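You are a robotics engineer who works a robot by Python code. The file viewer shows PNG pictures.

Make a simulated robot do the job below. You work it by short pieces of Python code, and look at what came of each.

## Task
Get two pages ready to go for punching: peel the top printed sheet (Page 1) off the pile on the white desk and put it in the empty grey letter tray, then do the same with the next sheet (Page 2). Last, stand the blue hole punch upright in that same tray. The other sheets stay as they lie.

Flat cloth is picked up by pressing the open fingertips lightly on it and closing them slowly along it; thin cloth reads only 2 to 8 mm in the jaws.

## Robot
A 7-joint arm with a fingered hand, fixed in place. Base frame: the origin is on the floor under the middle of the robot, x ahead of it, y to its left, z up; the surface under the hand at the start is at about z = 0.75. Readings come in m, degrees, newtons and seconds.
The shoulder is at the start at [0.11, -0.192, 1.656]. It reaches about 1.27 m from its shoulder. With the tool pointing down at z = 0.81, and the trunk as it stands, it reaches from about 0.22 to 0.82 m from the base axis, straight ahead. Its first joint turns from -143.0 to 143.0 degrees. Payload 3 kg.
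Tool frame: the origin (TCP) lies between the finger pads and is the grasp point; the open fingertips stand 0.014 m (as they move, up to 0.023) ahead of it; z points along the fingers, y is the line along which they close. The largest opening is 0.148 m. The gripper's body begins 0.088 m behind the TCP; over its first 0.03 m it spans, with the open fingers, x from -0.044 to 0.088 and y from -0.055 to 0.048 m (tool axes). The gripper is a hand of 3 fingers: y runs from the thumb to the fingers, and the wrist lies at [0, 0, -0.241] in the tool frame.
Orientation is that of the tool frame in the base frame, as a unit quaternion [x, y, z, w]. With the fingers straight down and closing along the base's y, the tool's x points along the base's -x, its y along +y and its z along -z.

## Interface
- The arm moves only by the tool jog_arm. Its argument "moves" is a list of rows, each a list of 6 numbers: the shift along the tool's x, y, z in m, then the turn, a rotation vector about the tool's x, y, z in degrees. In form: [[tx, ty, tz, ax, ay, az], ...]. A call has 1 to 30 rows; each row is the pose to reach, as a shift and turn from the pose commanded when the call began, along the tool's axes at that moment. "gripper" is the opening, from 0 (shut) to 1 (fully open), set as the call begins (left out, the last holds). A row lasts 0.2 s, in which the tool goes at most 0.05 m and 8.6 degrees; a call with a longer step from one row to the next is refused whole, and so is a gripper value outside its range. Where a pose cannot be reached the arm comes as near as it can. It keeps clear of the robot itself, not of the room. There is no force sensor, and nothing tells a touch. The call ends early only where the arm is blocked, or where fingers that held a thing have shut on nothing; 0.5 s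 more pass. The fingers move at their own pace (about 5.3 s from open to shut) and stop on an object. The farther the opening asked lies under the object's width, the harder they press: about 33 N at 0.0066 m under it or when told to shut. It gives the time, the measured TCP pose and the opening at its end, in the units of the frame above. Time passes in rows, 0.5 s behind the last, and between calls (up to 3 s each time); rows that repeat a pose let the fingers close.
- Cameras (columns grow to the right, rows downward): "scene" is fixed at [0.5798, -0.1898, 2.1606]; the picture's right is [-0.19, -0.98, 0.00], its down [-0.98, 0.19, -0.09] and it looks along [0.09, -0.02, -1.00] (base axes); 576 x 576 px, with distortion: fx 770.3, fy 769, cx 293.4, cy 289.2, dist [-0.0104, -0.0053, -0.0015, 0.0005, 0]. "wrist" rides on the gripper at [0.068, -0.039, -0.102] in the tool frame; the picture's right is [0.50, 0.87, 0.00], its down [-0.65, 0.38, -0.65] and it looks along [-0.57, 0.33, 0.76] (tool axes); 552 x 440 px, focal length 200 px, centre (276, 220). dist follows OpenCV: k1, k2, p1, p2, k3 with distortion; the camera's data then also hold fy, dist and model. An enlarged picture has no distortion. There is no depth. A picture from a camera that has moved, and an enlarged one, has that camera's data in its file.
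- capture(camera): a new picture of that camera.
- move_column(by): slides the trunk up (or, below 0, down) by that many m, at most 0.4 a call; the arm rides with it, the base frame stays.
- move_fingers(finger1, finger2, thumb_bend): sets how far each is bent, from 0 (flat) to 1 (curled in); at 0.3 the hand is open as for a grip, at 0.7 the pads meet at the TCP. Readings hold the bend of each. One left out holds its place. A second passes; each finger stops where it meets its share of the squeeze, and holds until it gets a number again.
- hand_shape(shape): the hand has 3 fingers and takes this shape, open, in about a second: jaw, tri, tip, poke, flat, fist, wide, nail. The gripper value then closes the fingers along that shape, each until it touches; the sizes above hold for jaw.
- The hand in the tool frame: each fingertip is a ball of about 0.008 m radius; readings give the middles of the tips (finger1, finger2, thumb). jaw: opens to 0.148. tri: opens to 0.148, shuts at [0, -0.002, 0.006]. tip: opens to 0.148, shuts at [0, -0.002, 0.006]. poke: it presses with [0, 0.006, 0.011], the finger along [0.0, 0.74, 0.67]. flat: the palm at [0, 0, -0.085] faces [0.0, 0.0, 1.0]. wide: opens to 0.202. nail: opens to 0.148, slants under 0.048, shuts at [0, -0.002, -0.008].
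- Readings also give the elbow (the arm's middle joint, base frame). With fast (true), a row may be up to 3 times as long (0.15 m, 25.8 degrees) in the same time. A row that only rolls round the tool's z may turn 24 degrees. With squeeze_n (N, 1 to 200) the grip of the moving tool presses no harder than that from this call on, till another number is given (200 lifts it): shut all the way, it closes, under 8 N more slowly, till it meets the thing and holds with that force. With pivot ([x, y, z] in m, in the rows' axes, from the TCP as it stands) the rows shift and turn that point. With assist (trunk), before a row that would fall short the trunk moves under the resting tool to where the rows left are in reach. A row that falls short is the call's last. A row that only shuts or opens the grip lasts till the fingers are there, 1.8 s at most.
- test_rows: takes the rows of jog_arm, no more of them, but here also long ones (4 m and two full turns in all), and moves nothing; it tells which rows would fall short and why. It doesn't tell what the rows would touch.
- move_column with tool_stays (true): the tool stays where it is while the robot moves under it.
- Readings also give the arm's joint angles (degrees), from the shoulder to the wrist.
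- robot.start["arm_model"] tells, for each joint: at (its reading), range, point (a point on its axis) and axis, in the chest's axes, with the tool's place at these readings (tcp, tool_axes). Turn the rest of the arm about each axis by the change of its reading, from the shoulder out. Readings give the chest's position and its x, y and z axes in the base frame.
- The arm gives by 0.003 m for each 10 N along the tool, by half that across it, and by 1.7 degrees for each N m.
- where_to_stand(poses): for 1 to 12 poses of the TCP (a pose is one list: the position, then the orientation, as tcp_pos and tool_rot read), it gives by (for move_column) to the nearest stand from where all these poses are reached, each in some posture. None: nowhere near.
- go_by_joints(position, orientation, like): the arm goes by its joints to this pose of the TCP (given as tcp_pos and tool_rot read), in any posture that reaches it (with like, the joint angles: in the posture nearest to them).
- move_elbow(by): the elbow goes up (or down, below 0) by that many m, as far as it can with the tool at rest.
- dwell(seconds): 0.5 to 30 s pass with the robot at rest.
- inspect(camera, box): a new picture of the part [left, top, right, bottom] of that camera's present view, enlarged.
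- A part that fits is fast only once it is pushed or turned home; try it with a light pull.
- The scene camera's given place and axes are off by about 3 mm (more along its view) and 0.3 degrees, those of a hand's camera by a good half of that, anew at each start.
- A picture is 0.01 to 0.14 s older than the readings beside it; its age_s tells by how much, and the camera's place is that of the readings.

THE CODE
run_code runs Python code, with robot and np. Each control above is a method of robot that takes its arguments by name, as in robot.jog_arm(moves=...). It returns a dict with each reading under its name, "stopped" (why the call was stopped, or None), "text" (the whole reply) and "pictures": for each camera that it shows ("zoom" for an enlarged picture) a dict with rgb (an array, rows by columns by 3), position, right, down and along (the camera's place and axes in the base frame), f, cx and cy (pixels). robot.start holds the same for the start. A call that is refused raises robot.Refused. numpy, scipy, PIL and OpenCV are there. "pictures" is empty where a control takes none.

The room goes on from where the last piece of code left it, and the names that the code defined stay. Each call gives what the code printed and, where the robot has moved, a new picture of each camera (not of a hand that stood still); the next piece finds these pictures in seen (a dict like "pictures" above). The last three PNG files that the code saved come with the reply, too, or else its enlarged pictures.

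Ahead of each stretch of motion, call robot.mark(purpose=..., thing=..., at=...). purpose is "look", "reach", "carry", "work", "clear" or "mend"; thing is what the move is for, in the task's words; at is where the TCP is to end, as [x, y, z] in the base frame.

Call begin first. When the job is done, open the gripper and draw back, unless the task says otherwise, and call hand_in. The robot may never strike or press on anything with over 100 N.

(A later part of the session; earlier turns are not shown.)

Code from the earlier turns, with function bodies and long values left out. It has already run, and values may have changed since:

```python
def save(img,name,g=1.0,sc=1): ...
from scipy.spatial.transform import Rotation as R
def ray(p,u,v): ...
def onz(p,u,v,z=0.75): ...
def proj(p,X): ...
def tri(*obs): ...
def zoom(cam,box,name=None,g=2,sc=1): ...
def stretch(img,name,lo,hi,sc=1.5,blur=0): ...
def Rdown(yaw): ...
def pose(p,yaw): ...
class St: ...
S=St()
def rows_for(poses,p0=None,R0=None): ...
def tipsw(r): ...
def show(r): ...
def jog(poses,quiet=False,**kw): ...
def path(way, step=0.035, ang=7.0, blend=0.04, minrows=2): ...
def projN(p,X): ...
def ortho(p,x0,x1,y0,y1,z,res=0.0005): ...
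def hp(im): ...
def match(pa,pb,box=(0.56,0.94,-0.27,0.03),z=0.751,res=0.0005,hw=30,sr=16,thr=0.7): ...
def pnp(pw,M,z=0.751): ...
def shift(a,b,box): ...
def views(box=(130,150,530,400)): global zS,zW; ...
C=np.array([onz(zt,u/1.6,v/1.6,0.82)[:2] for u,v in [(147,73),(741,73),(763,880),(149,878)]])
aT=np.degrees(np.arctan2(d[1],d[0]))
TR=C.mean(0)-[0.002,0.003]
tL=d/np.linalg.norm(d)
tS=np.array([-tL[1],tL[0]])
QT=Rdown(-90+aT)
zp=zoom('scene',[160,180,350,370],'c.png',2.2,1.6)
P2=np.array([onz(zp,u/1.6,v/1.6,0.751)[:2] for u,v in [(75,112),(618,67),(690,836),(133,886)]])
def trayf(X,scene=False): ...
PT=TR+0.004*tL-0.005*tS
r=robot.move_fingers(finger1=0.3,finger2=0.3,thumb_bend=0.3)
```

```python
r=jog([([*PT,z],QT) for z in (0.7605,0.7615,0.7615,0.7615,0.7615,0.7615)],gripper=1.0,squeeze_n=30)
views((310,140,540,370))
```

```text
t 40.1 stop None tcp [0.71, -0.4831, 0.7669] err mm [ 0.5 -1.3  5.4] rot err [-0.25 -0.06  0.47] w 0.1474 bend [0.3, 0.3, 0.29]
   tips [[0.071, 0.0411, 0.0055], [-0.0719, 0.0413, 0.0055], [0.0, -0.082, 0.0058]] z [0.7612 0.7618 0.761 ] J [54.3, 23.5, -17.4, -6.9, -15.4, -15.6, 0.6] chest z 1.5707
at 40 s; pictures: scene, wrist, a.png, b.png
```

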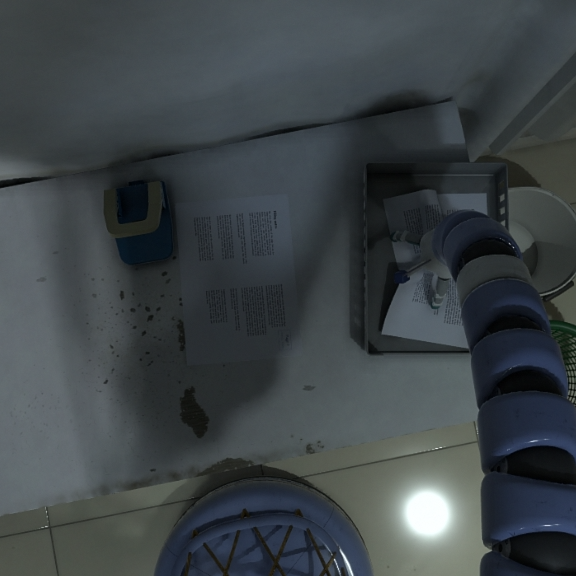

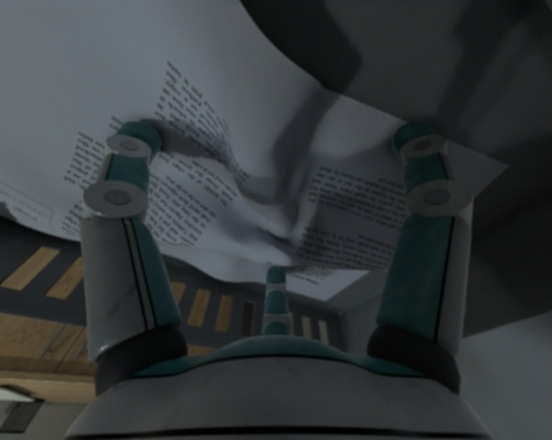

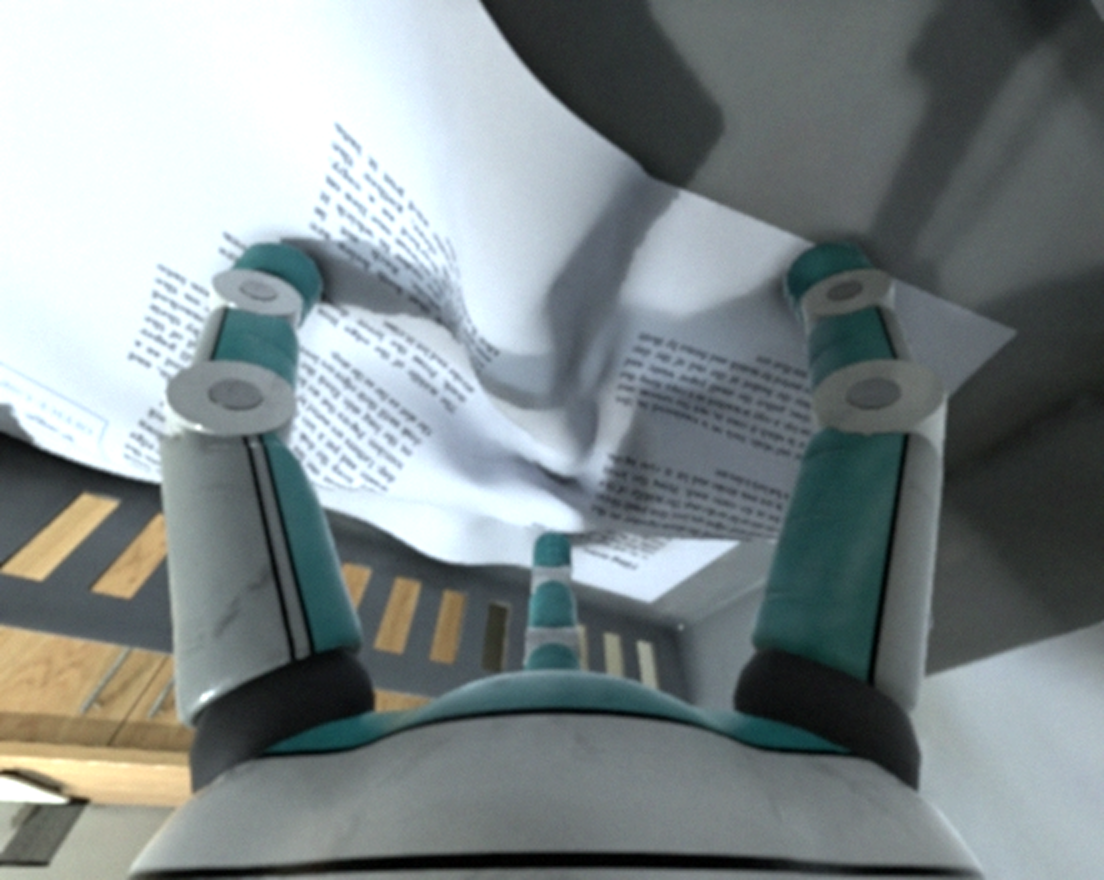

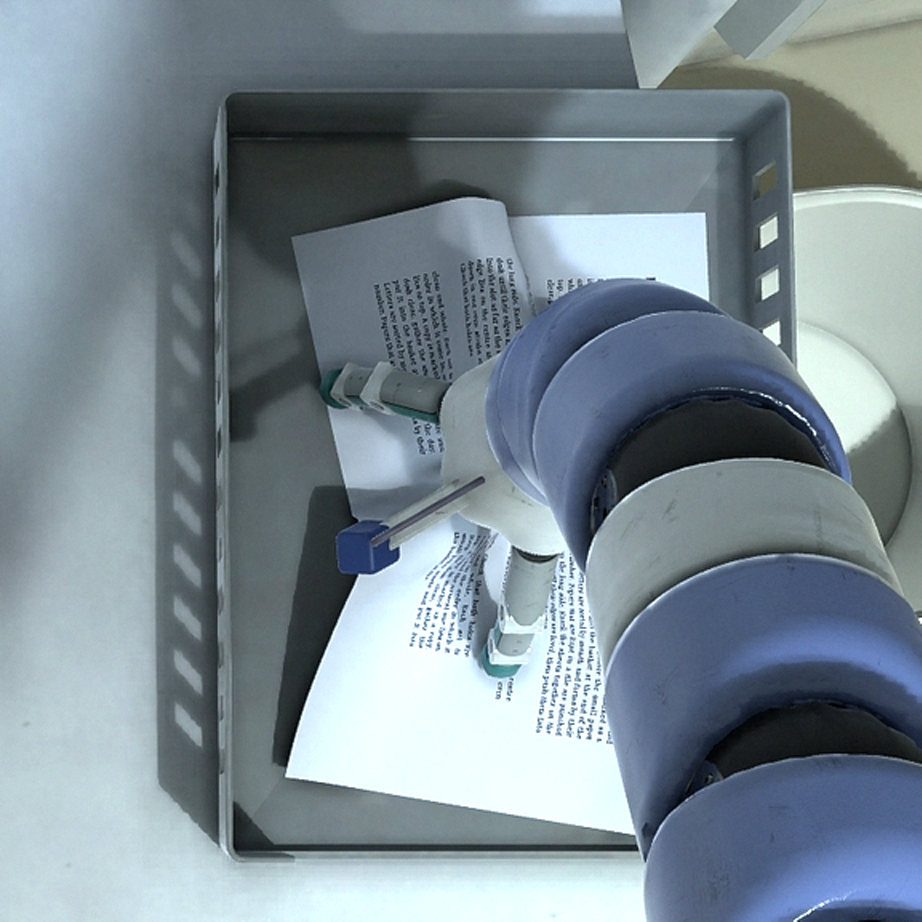

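```python
QI=Rdown(-90+aT+53)
PI=TR+0.0*tL-0.008*tS
robot.mark(purpose='mend',thing='top printed sheet (Page 1)',at=[float(PI[0]),float(PI[1]),0.762])
r=jog(path([([*PT,0.82],QT),([*PI,0.845],QI)],step=0.025,ang=8,blend=0.01))
views((310,140,540,370))
```

```text
t 43.1 stop None tcp [0.7039, -0.4843, 0.8472] err mm [-1.1 -0.3  2.2] rot err [-0.3  -0.12 -0.07] w 0.1479 bend [0.3, 0.3, 0.3]
   tips [[0.071, 0.0411, 0.0055], [-0.0719, 0.0413, 0.0055], [0.0, -0.082, 0.0058]] z [0.8412 0.842  0.8416] J [68.7, 27.1, -28.3, -9.3, -10.2, -16.1, -47.3] chest z 1.5709
at 43 s; pictures: scene, wrist, a.png, b.png
```

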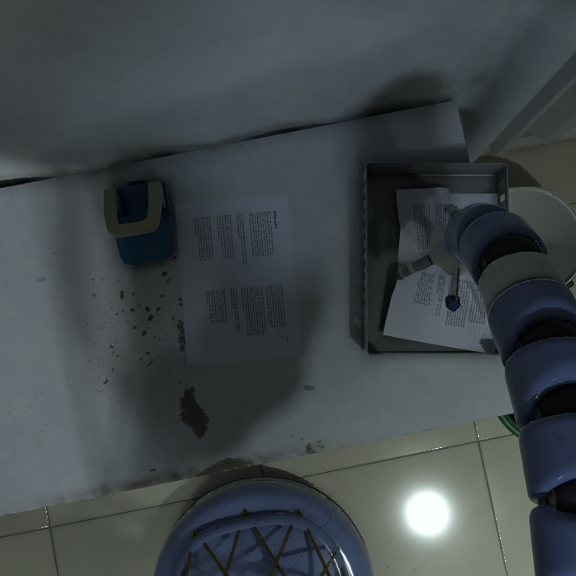

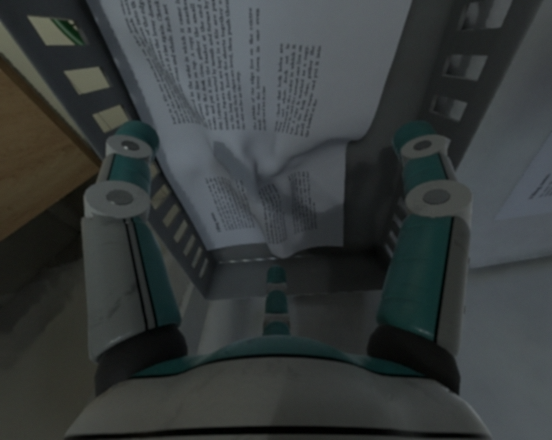

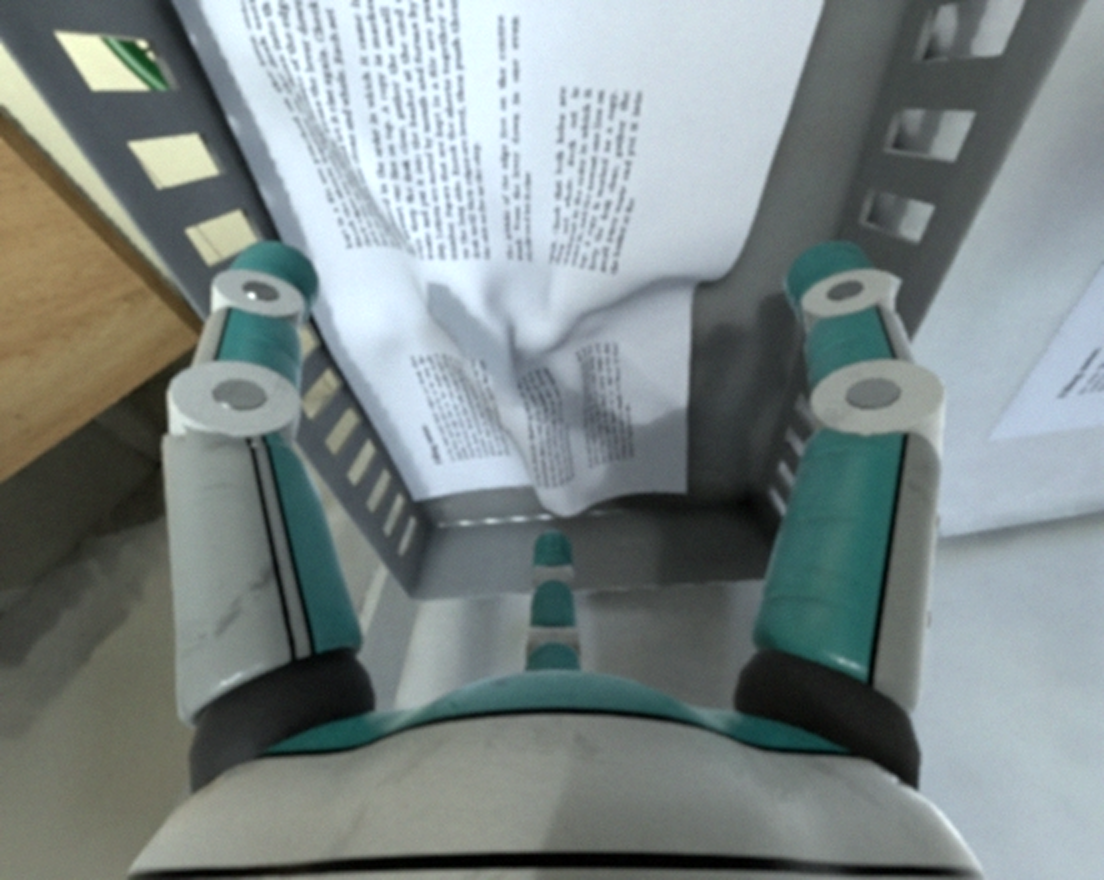

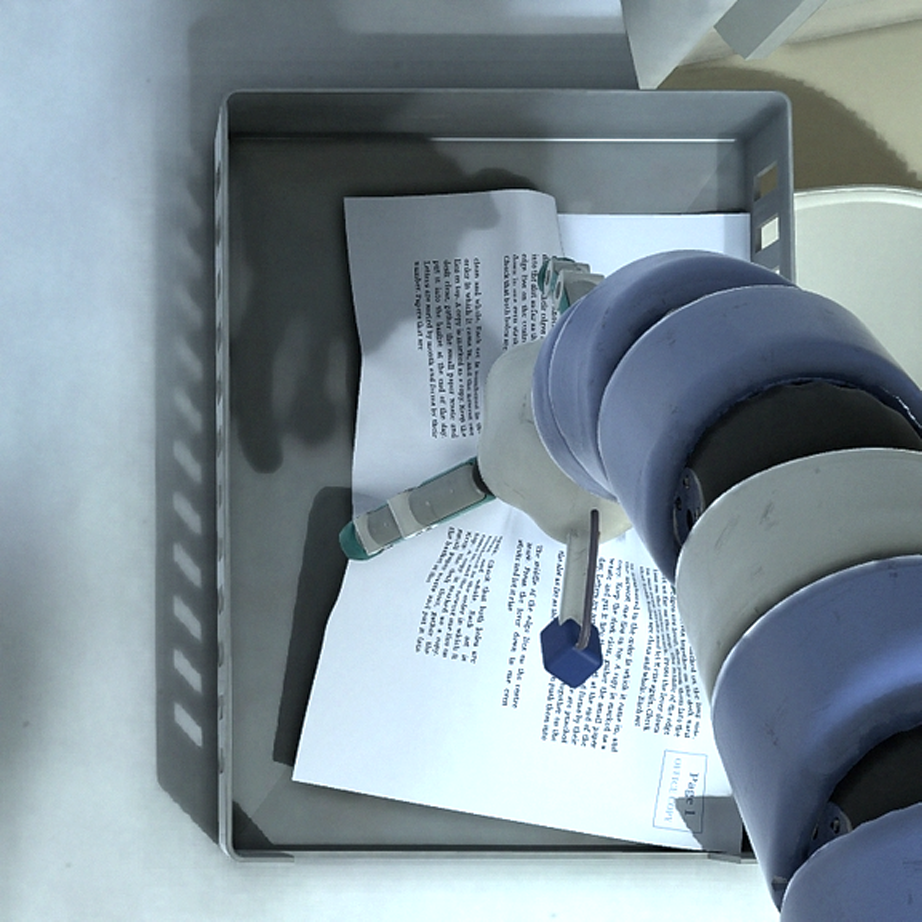

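```python
for n,a,b in [('FL',(345,197),(686,493)),('FR',(750,213),(417,499)),('far crest',(540,190),(560,515)),('txt1',(427,655),(641,92)),('txt2',(506,707),(519,16)),('txt3',(541,546),(530,261)),('txt4',(436,439),(617,343))]:
    X,e=tri((zS,a[0]/1.6,a[1]/1.6),(zW,b[0]/2,b[1]/2)); print(n,trayf(X),round(e[0],4))
print('NL',trayf(onz(zS,292/1.6,780/1.6,0.76),True),'NR',trayf(onz(zS,742/1.6,852/1.6,0.76),True))
for u,v in [(520,355),(540,325),(620,285),(725,270),(520,400),(540,460),(470,370),(400,300),(370,220),(300,100)]:
    print(u,v,trayf(onz(zW,u/2,v/2,0.775)))
zoom('wrist',[100,20,400,260],'a.png',2,2)
```

```text
FL [0.1364 0.0664 0.766 ] 0.0012
FR [ 0.1297 -0.1222  0.759 ] 0.0016
far crest [ 0.1368 -0.0206  0.777 ] 0.0004
txt1 [-0.0751  0.0315  0.7606] 0.0002
txt2 [-0.099  -0.0077  0.7479] 0.0014
txt3 [-0.028  -0.0162  0.7794] 0.0015
txt4 [0.0264 0.0234 0.7507] 0.0013
NL [-0.1337  0.0901  0.76  ] NR [-0.1657 -0.1137  0.76  ]
520 355 [ 0.015 -0.027  0.775]
540 325 [ 0.0008 -0.0152  0.775 ]
620 285 [-0.013   0.0216  0.775 ]
725 270 [-0.014   0.0653  0.775 ]
520 400 [ 0.0413 -0.0317  0.775 ]
540 460 [ 0.0861 -0.0275  0.775 ]
470 370 [ 0.0202 -0.0533  0.775 ]
400 300 [-0.0182 -0.0749  0.775 ]
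370 220 [-0.0502 -0.0748  0.775 ]
300 100 [-0.0871 -0.0829  0.775 ]
at 43 s; pictures: a.png
```

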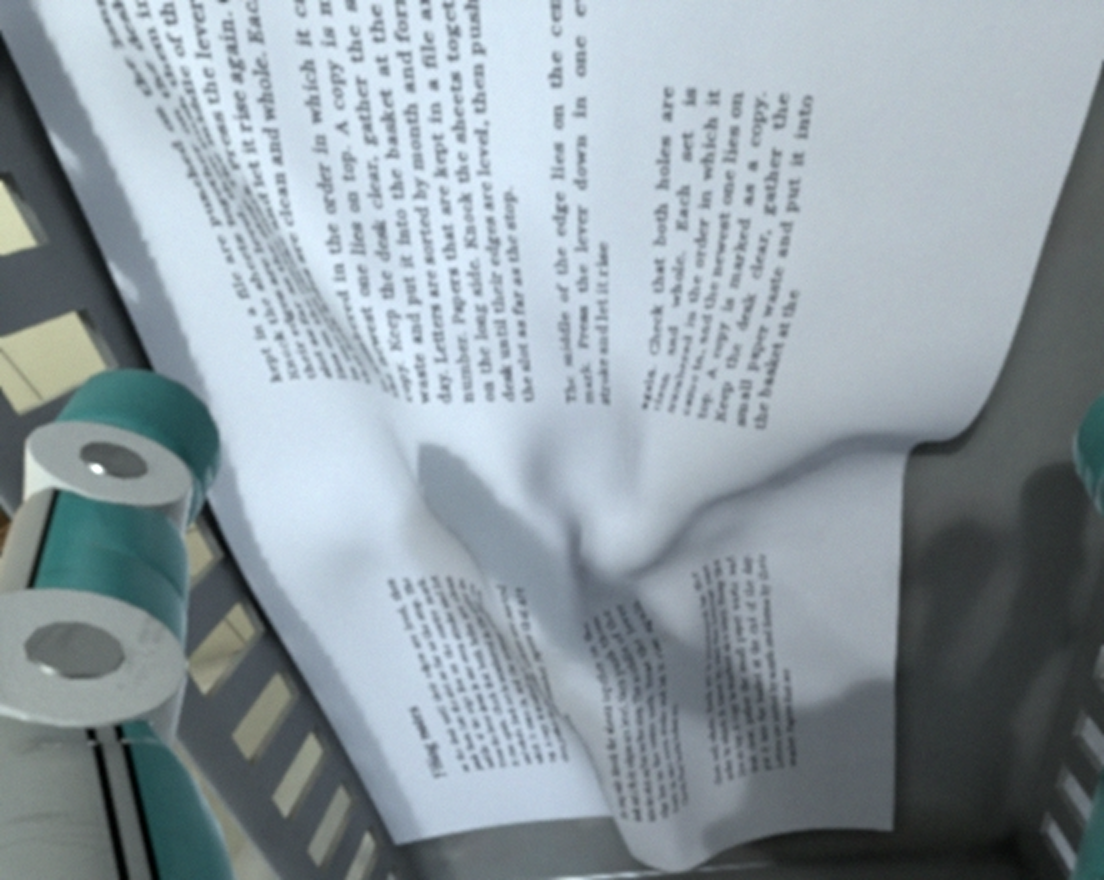

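```python
def T(l,s_,z): return [*(TR+l*tL+s_*tS),z]
robot.mark(purpose='mend',thing='top printed sheet (Page 1)',at=[float(x) for x in T(0.015,-0.008,0.762)])
p0=S.p.copy(); p1=np.array(T(0.003,-0.030,0.822))
r=jog([(p0+(p1-p0)*(i+1)/12,QI) for i in range(12)],gripper=0.5,squeeze_n=20)
if abs(r['grip_width']-0.074)<0.01:
    r=jog([(T(*x),QI) for x in [(0.003,-0.030,0.814),(0.003,-0.030,0.803),(0.003,-0.030,0.793),(0.004,-0.028,0.786),(0.006,-0.024,0.781),(0.009,-0.019,0.777),(0.012,-0.014,0.773),(0.014,-0.010,0.769),(0.015,-0.008,0.765),(0.015,-0.008,0.762)]])
views((310,140,540,370))
```

```text
t 46.0 stop None tcp [0.7042, -0.5054, 0.8235] err mm [0.6 0.8 1.5] rot err [ 0.    0.   -0.07] w 0.0738 bend [0.51, 0.5, 0.5]
   tips [[0.0381, 0.0221, 0.0062], [-0.0374, 0.0217, 0.0065], [-0.0004, -0.0445, 0.0057]] z [0.8173 0.817  0.8178] J [67.0, 25.3, -24.9, -7.7, -14.2, -16.9, -50.6] chest z 1.5714
t 48.6 stop None tcp [0.7198, -0.4877, 0.7701] err mm [ 0.1 -0.7  8.1] rot err [ 0.15  0.06 -0.07] w 0.0738 bend [0.5, 0.51, 0.5]
   tips [[0.0396, 0.0222, 0.0064], [-0.0374, 0.0217, 0.0065], [-0.0004, -0.0445, 0.0057]] z [0.7638 0.7635 0.7644] J [57.6, 20.6, -18.5, -2.6, -19.4, -19.3, -55.0] chest z 1.5717
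at 49 s; pictures: scene, wrist, a.png, b.png
```

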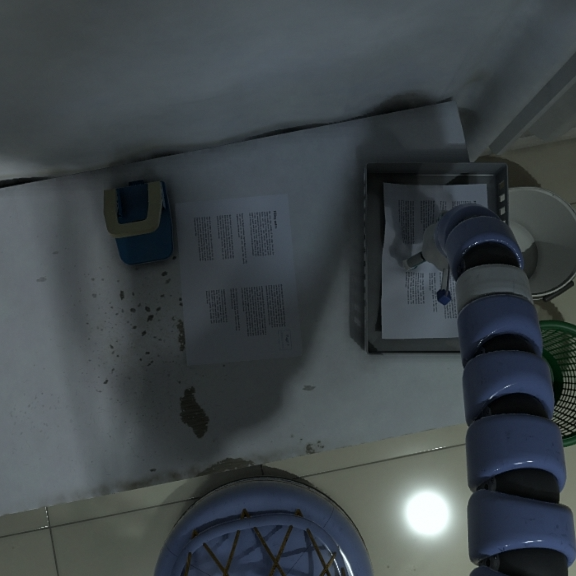

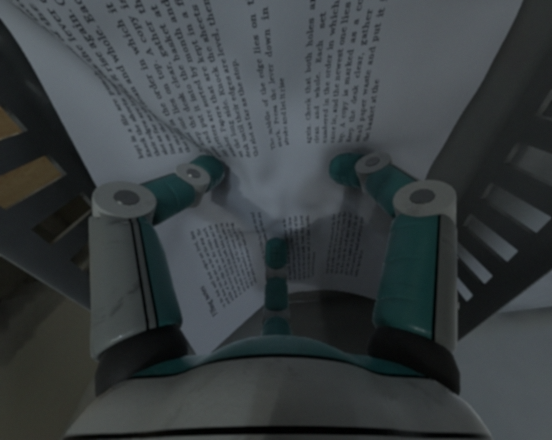

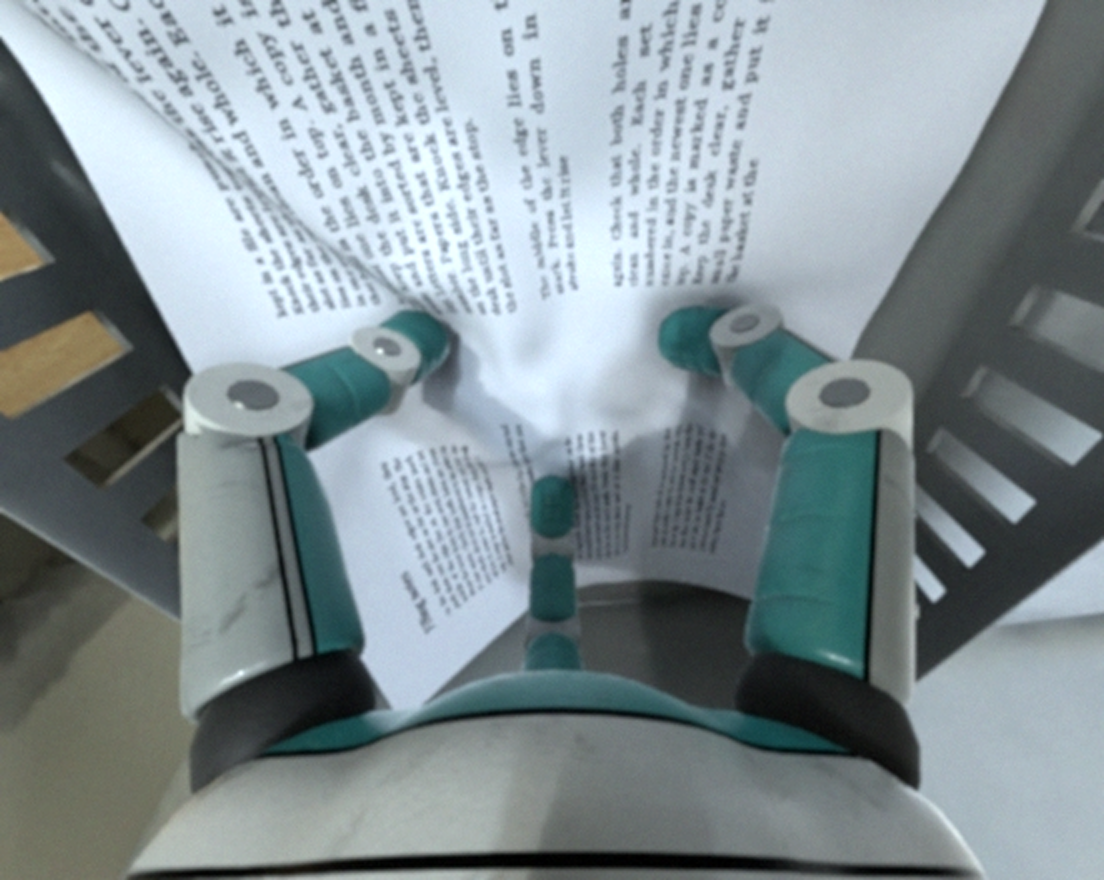

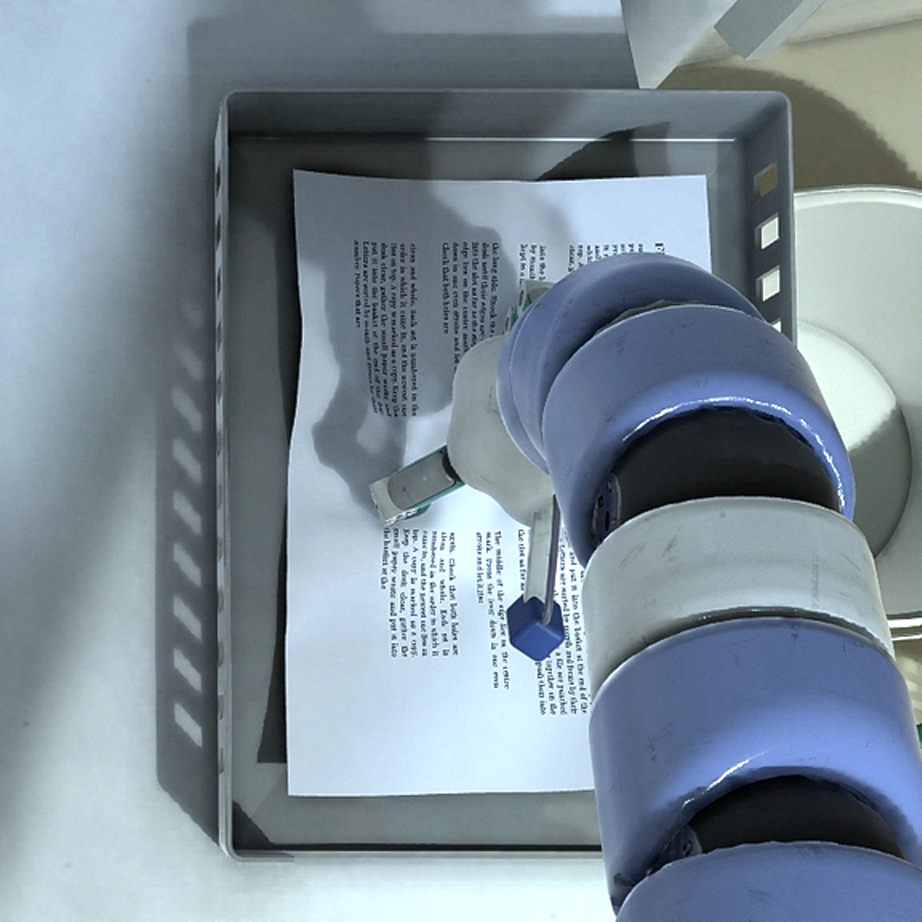

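```python
r=jog([(T(0.015,-0.008,z),QI) for z in np.linspace(0.7655,0.763,14)],gripper=1.0)
views((310,140,540,370))
```

```text
t 52.0 stop None tcp [0.721, -0.4877, 0.7675] err mm [ 1.3 -0.7  4.5] rot err [-0.1   0.05 -0.07] w 0.1479 bend [0.3, 0.3, 0.3]
   tips [[0.0711, 0.0395, 0.0062], [-0.0714, 0.0416, 0.0061], [0.0001, -0.0819, 0.0066]] z [0.7612 0.7614 0.761 ] J [57.2, 20.6, -18.4, -2.6, -19.7, -19.3, -54.7] chest z 1.5715
at 52 s; pictures: scene, wrist, a.png, b.png
```

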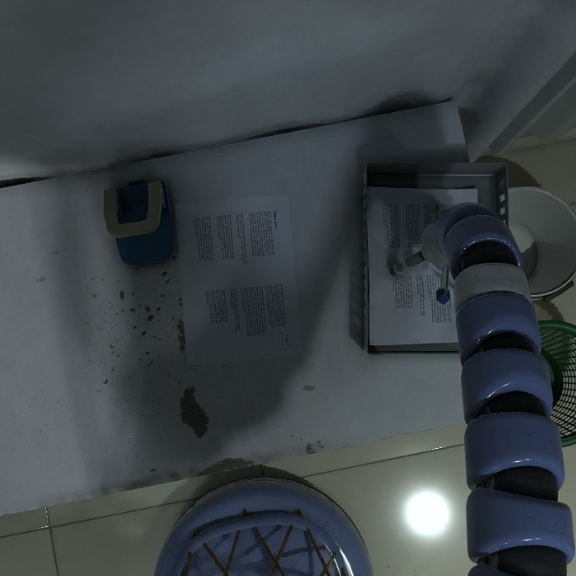

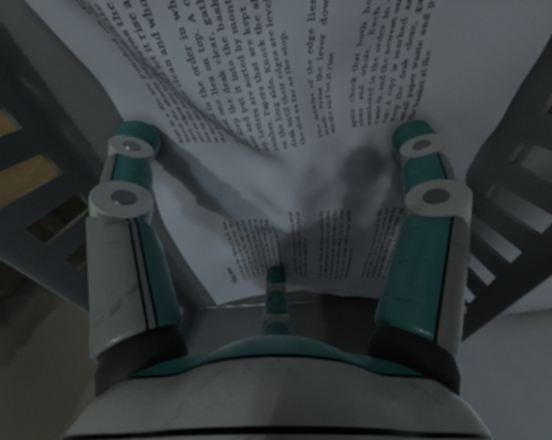

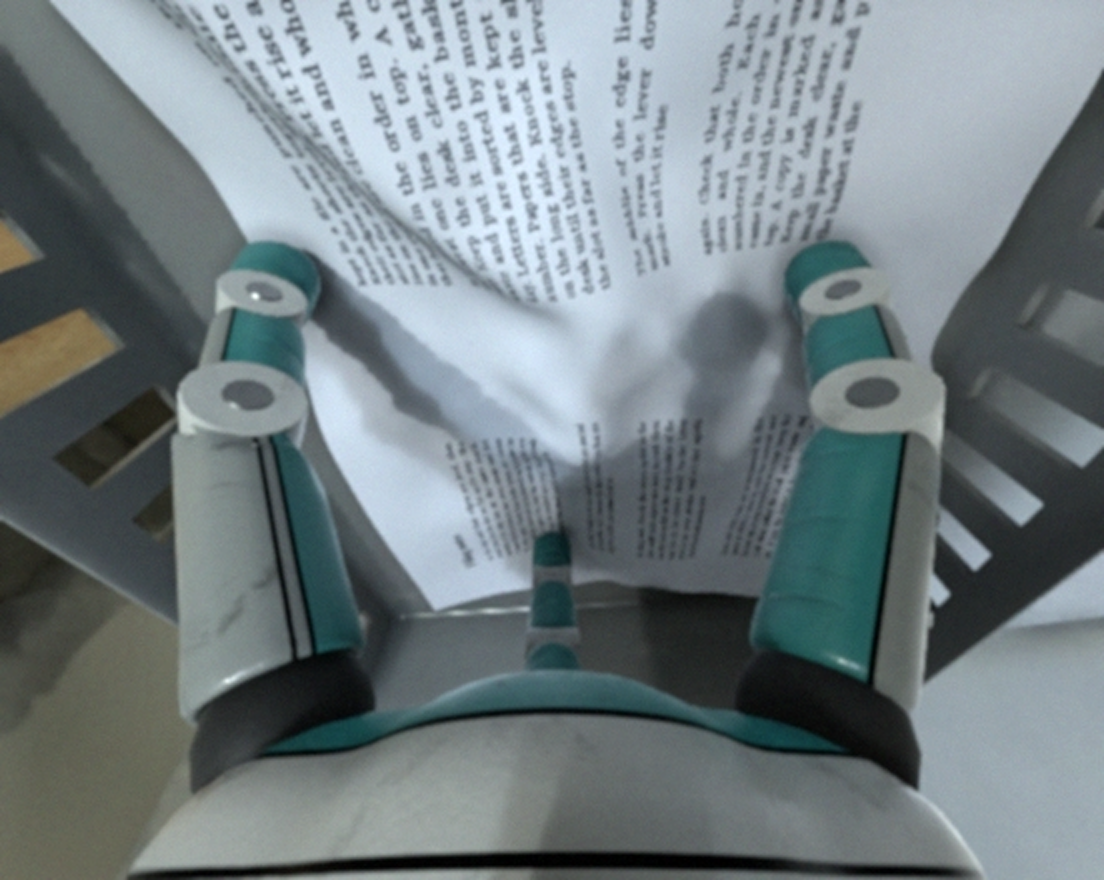

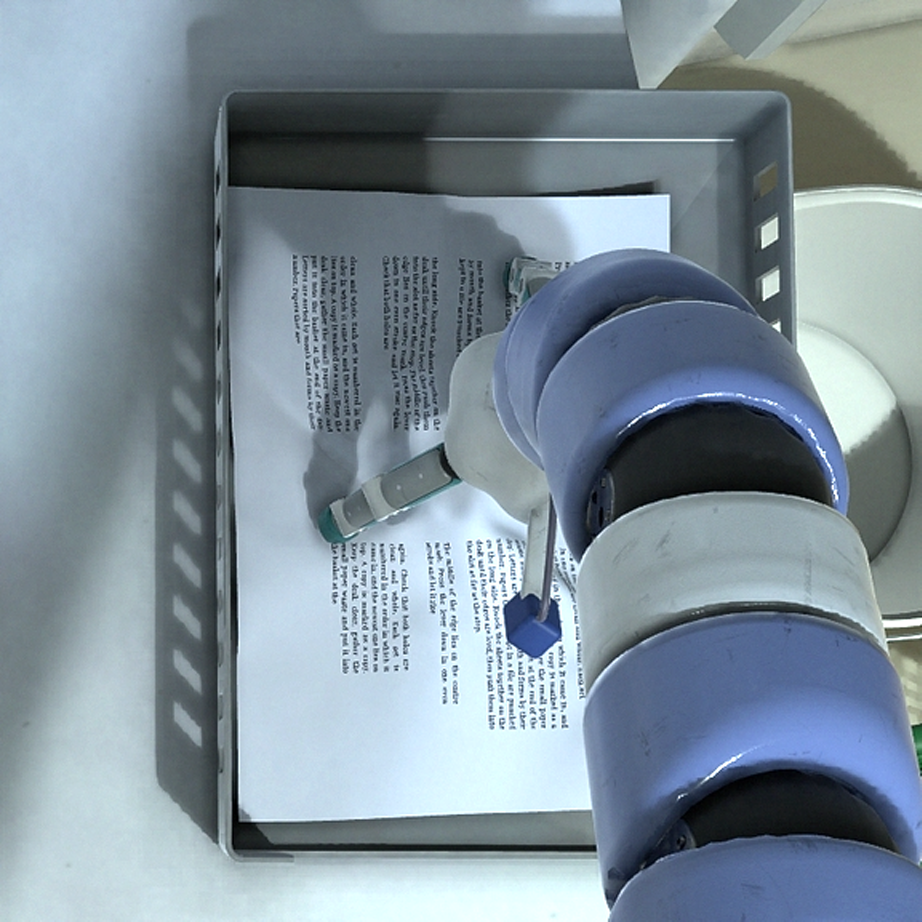

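```python
p=T(0.015,0.0,0.87)
robot.mark(purpose='clear',thing='top printed sheet (Page 1)',at=[float(x) for x in p])
r=jog(path([(T(0.015,-0.008,0.82),QI),(p,QI)],step=0.028))
views((310,140,540,370))
```

```text
t 53.9 stop None tcp [0.7209, -0.4797, 0.8723] err mm [-0.4 -0.6  2.3] rot err [-0.15 -0.06 -0.07] w 0.1469 bend [0.3, 0.3, 0.3]
   tips [[0.0699, 0.0411, 0.006], [-0.0714, 0.0416, 0.0061], [0.0003, -0.0822, 0.006]] z [0.8661 0.8663 0.8664] J [71.7, 26.9, -30.6, -7.7, -10.2, -18.3, -46.6] chest z 1.5655
at 54 s; pictures: scene, wrist, a.png, b.png
```

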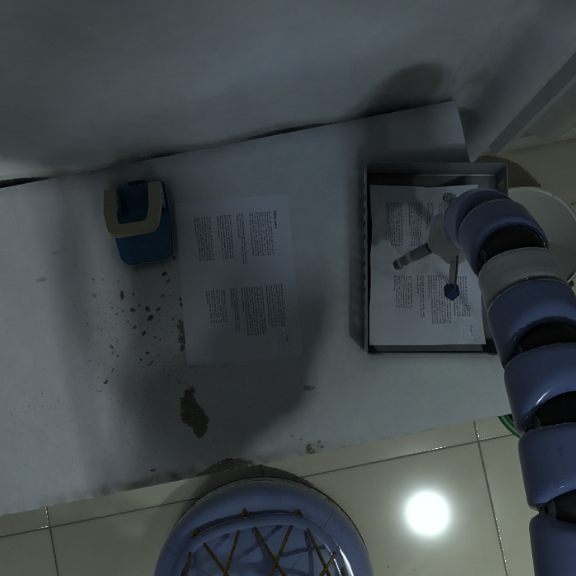

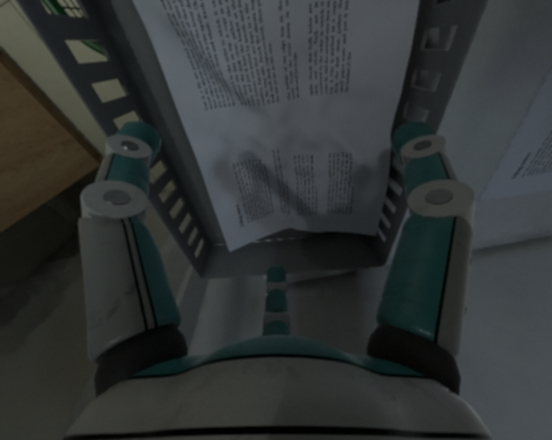

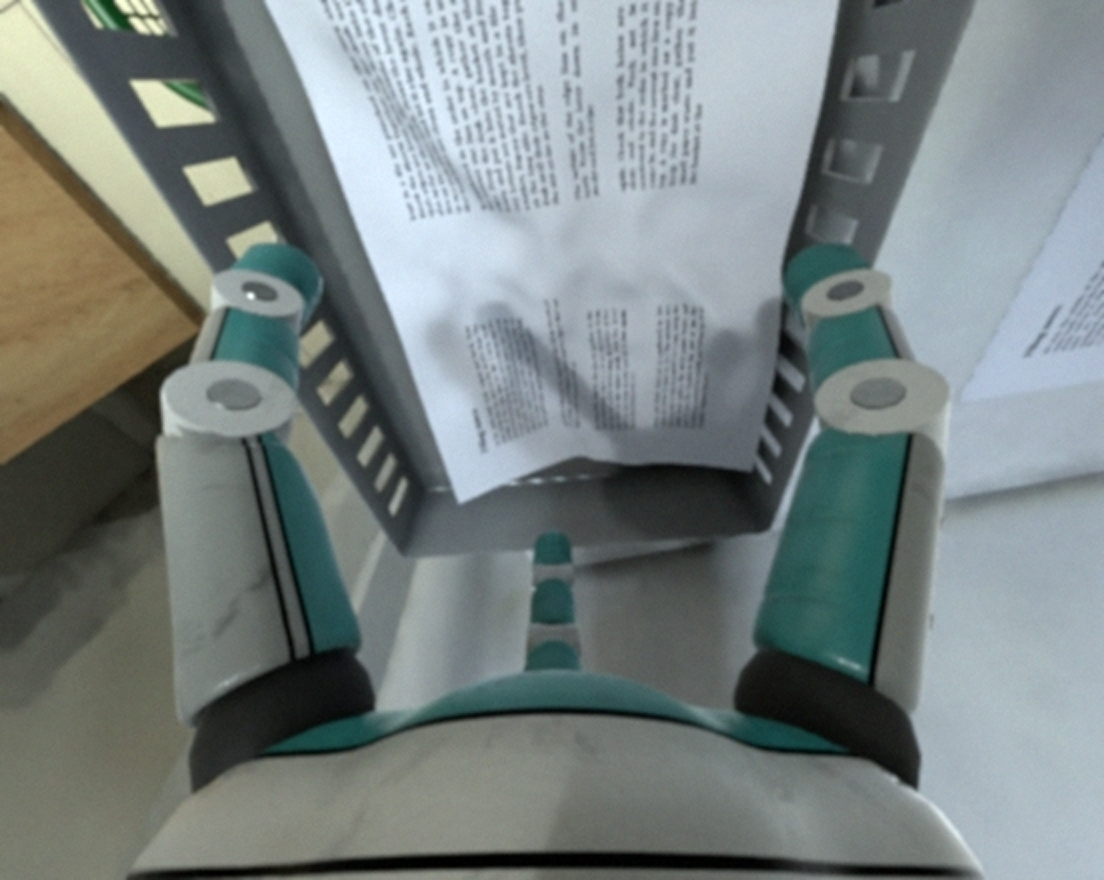

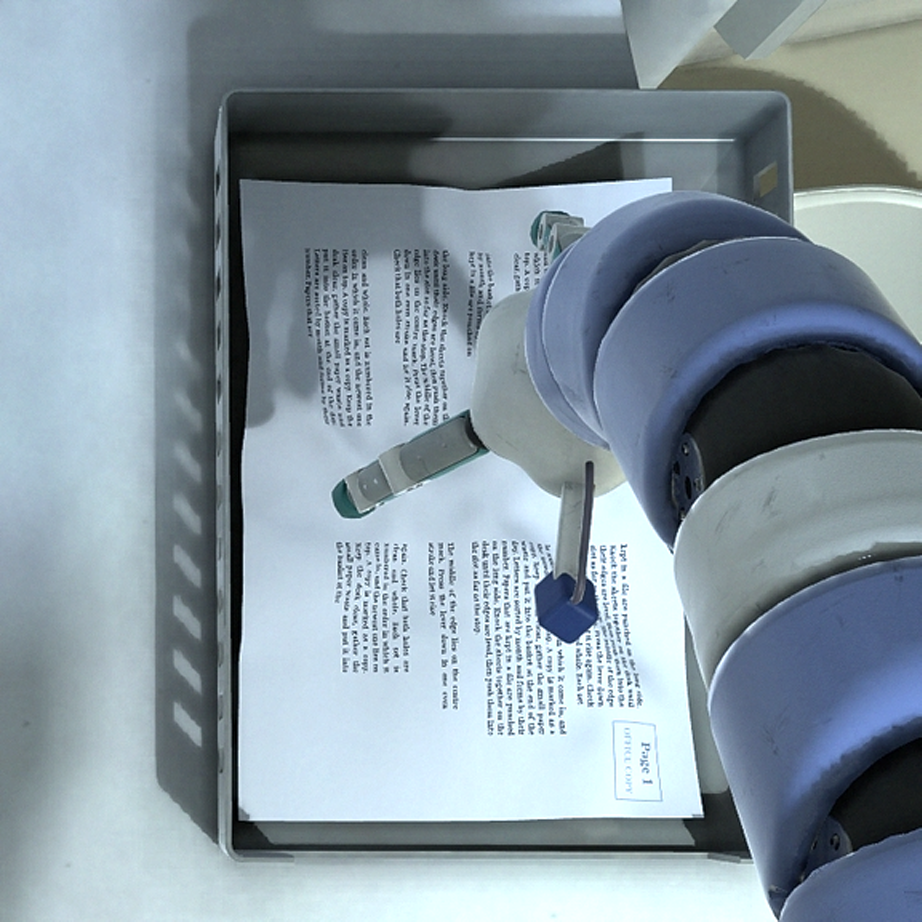

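```python
d=(P2[0]+P2[1]-P2[2]-P2[3])/2; a2=np.degrees(np.arctan2(d[1],d[0])); eL=d/np.linalg.norm(d); eS=np.array([-eL[1],eL[0]]); print(a2)
G=P2.mean(0)-[0.002,0.003]+0.024*eL; Q2=Rdown(-90+a2)
robot.mark(purpose='reach',thing='next sheet (Page 2)',at=[float(G[0]),float(G[1]),0.7605])
ps=path([([*(G-0.06*eS),0.865],Q2),([*G,0.81],Q2),([*G,0.772],Q2)],step=0.04,blend=0.05)+[([*G,z],Q2) for z in (0.766,0.7625,0.7605)]
print(len(ps),robot.test_rows(moves=rows_for(ps))['text'])
for p,q in ps: print(np.round(p,3),end=' ')
r=jog(ps)
views((140,170,360,390))
```

```text
-6.018296129716773
16 every row is in reach
fingertips at the last pose, as now bent (base frame): [[0.82, -0.06, 0.756], [0.805, -0.2, 0.756], [0.69, -0.117, 0.756]]
[ 0.723 -0.467  0.87 ] [ 0.727 -0.442  0.869] [ 0.733 -0.404  0.869] [ 0.739 -0.367  0.868] [ 0.744 -0.329  0.867] [ 0.75  -0.292  0.867] [ 0.756 -0.254  0.866] [ 0.762 -0.217  0.865] [ 0.766 -0.183  0.856] [ 0.77  -0.153  0.836] [ 0.772 -0.129  0.808] [ 0.773 -0.125  0.785] [ 0.773 -0.125  0.772] [ 0.773 -0.125  0.766] [ 0.773 -0.125  0.762] [ 0.773 -0.125  0.76 ] t 57.6 stop None tcp [0.7722, -0.1247, 0.7633] err mm [-0.5  0.6  2.8] rot err [0.   0.   0.02] w 0.1476 bend [0.3, 0.3, 0.3]
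   tips [[0.071, 0.0417, 0.0063], [-0.0714, 0.0416, 0.0061], [0.0003, -0.0822, 0.006]] z [0.757  0.7572 0.7573] J [27.0, 22.3, -19.5, -5.4, -18.6, -17.2, 27.5] chest z 1.5657
at 58 s; pictures: scene, wrist, a.png, b.png
```

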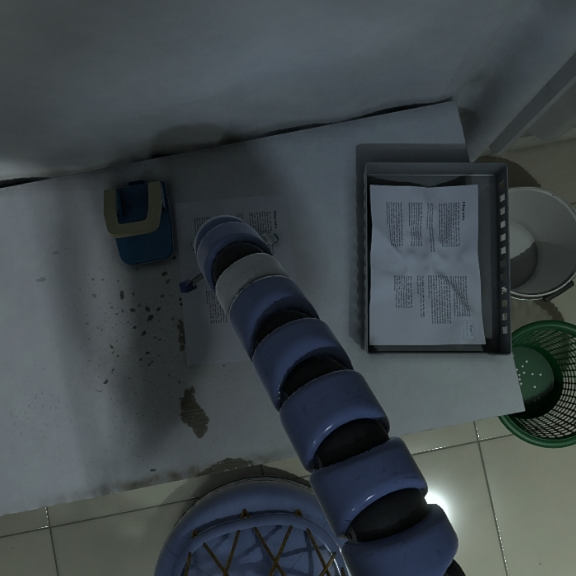

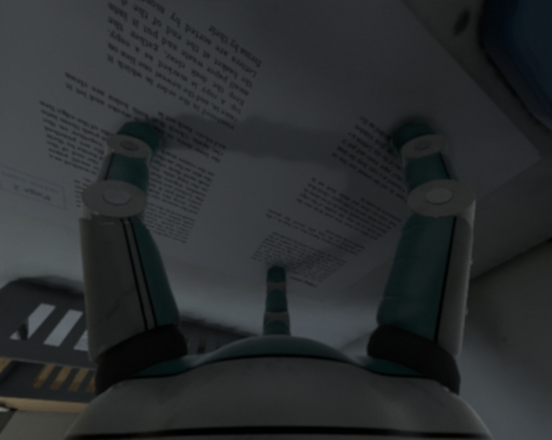

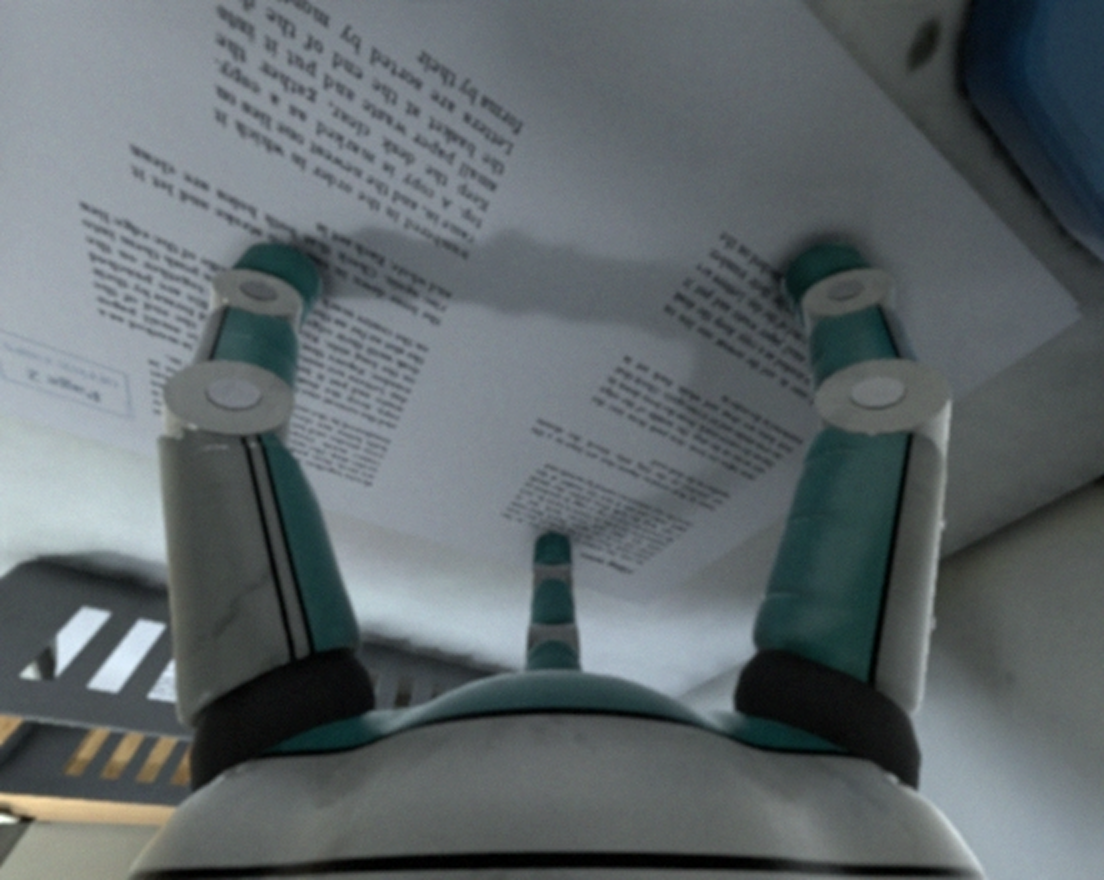

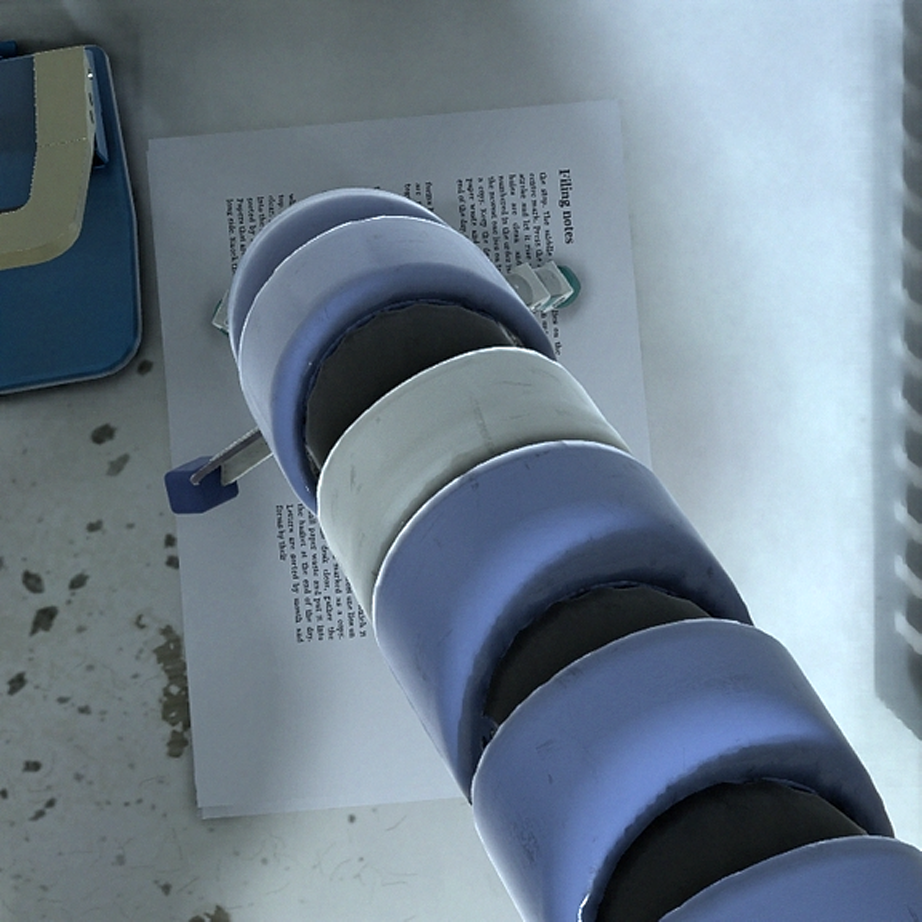

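```python
def camh():
    z=zoom('wrist',[40,0,440,319]); o=pnp(z,match(zp,z)); print(o, 'cam z',z['position'][2]+o[0][2]/1000)
camh()
zt1=zoom('scene',[330,145,550,365],'c.png',2,1.6)
zoom('wrist',[240,240,320,300],'a.png',3,1.5)
```

```text
(array([1.6078, 3.1201, 1.5136]), array([ 0.0744, -0.0876, -0.0159]), np.float64(0.1957130168910055), 169) cam z 0.8674135638824929
at 58 s; pictures: c.png, a.png
```

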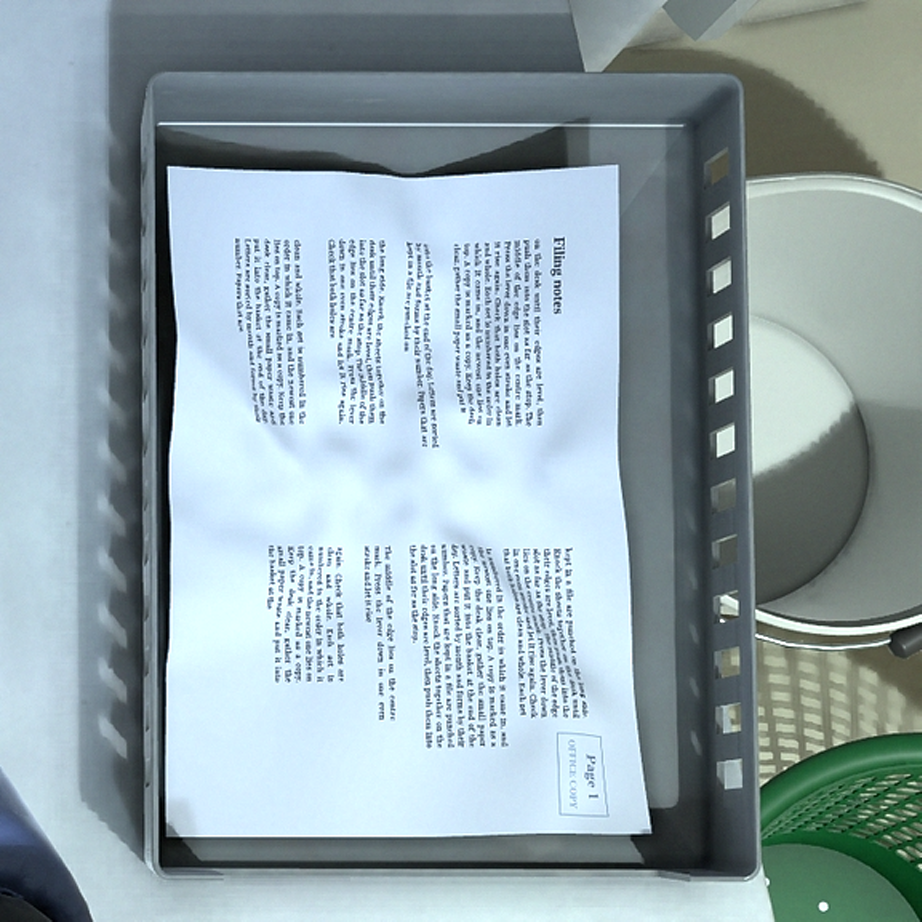

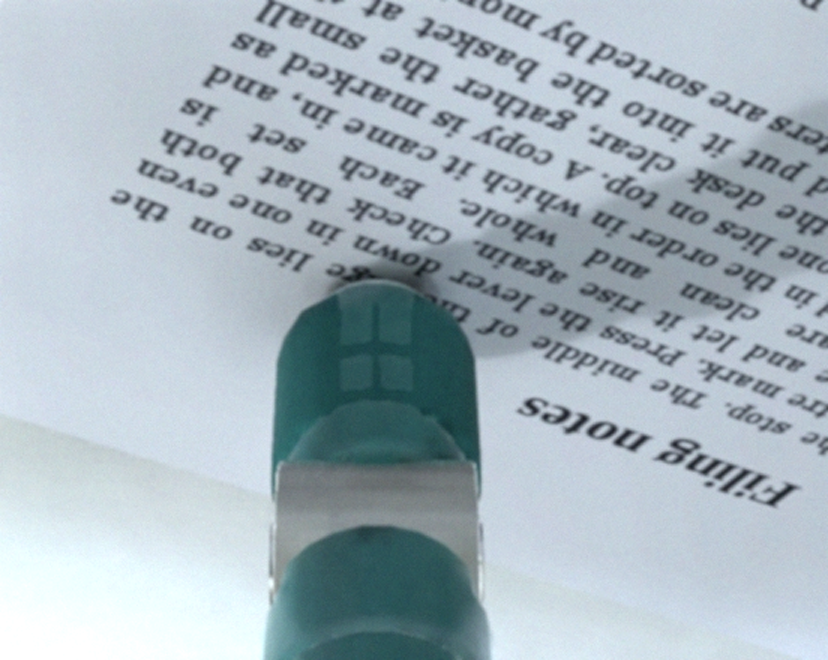

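```python
robot.mark(purpose='work',thing='next sheet (Page 2)',at=[float(G[0]),float(G[1]),0.761])
PIV=np.array([0,0.041,0.014])
def archpose(b,z=0.7585,extra=0.0):
    e=np.interp(b,[0.3,0.38,0.45,0.5,0.6,0.7],[0,1.1,1.9,2.6,3.2,3.5])/1000
    yt=-np.interp(b,[0.3,0.7],[0.082,0.008])
    th=np.degrees(e/(0.041-yt))+extra
    Qn=Q2*R.from_rotvec([th,0,0],degrees=True)   # +x turn: the thumb (y<0) goes to smaller tool z, i.e. up
    return np.array([*G,z])+Q2.apply(PIV)-Qn.apply(PIV),Qn
r=jog([archpose(0.34)])
for b in (0.34,0.38):
    r=robot.move_fingers(thumb_bend=b); show(r)
views((140,170,360,390))
```

```text
t 58.0 stop None tcp [0.7722, -0.1249, 0.7632] err mm [-0.6  0.4  4.5] rot err [ 0.13 -0.28 -0.14] w 0.1477 bend [0.3, 0.3, 0.3]
   tips [[0.071, 0.0417, 0.0063], [-0.0714, 0.0416, 0.0061], [0.0003, -0.0822, 0.006]] z [0.7571 0.7569 0.7572] J [27.1, 22.3, -19.5, -5.3, -18.4, -17.2, 27.4] chest z 1.5656
t 59.1 stop None tcp [0.7715, -0.1242, 0.7639] err mm [-1.3  1.1  5.2] rot err [ 0.19 -0.69  0.18] w 0.1241 bend [0.3, 0.3, 0.32]
   tips [[0.071, 0.0417, 0.0063], [-0.0716, 0.0422, 0.0052], [-0.0007, -0.0783, 0.0053]] z [0.7582 0.7587 0.7581] J [27.3, 22.4, -19.6, -5.6, -18.6, -16.9, 27.5] chest z 1.5658
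t 60.6 stop None tcp [0.7715, -0.1242, 0.7642] err mm [-1.3  1.1  5.5] rot err [ 0.13 -0.28  0.1 ] w 0.1197 bend [0.3, 0.3, 0.34]
   tips [[0.0713, 0.0427, 0.0055], [-0.0716, 0.0422, 0.0052], [0.0002, -0.0729, 0.0048]] z [0.7589 0.7588 0.7594] J [27.2, 22.3, -19.5, -5.4, -18.4, -17.2, 27.1] chest z 1.5659
at 61 s; pictures: scene, wrist, a.png, b.png
```

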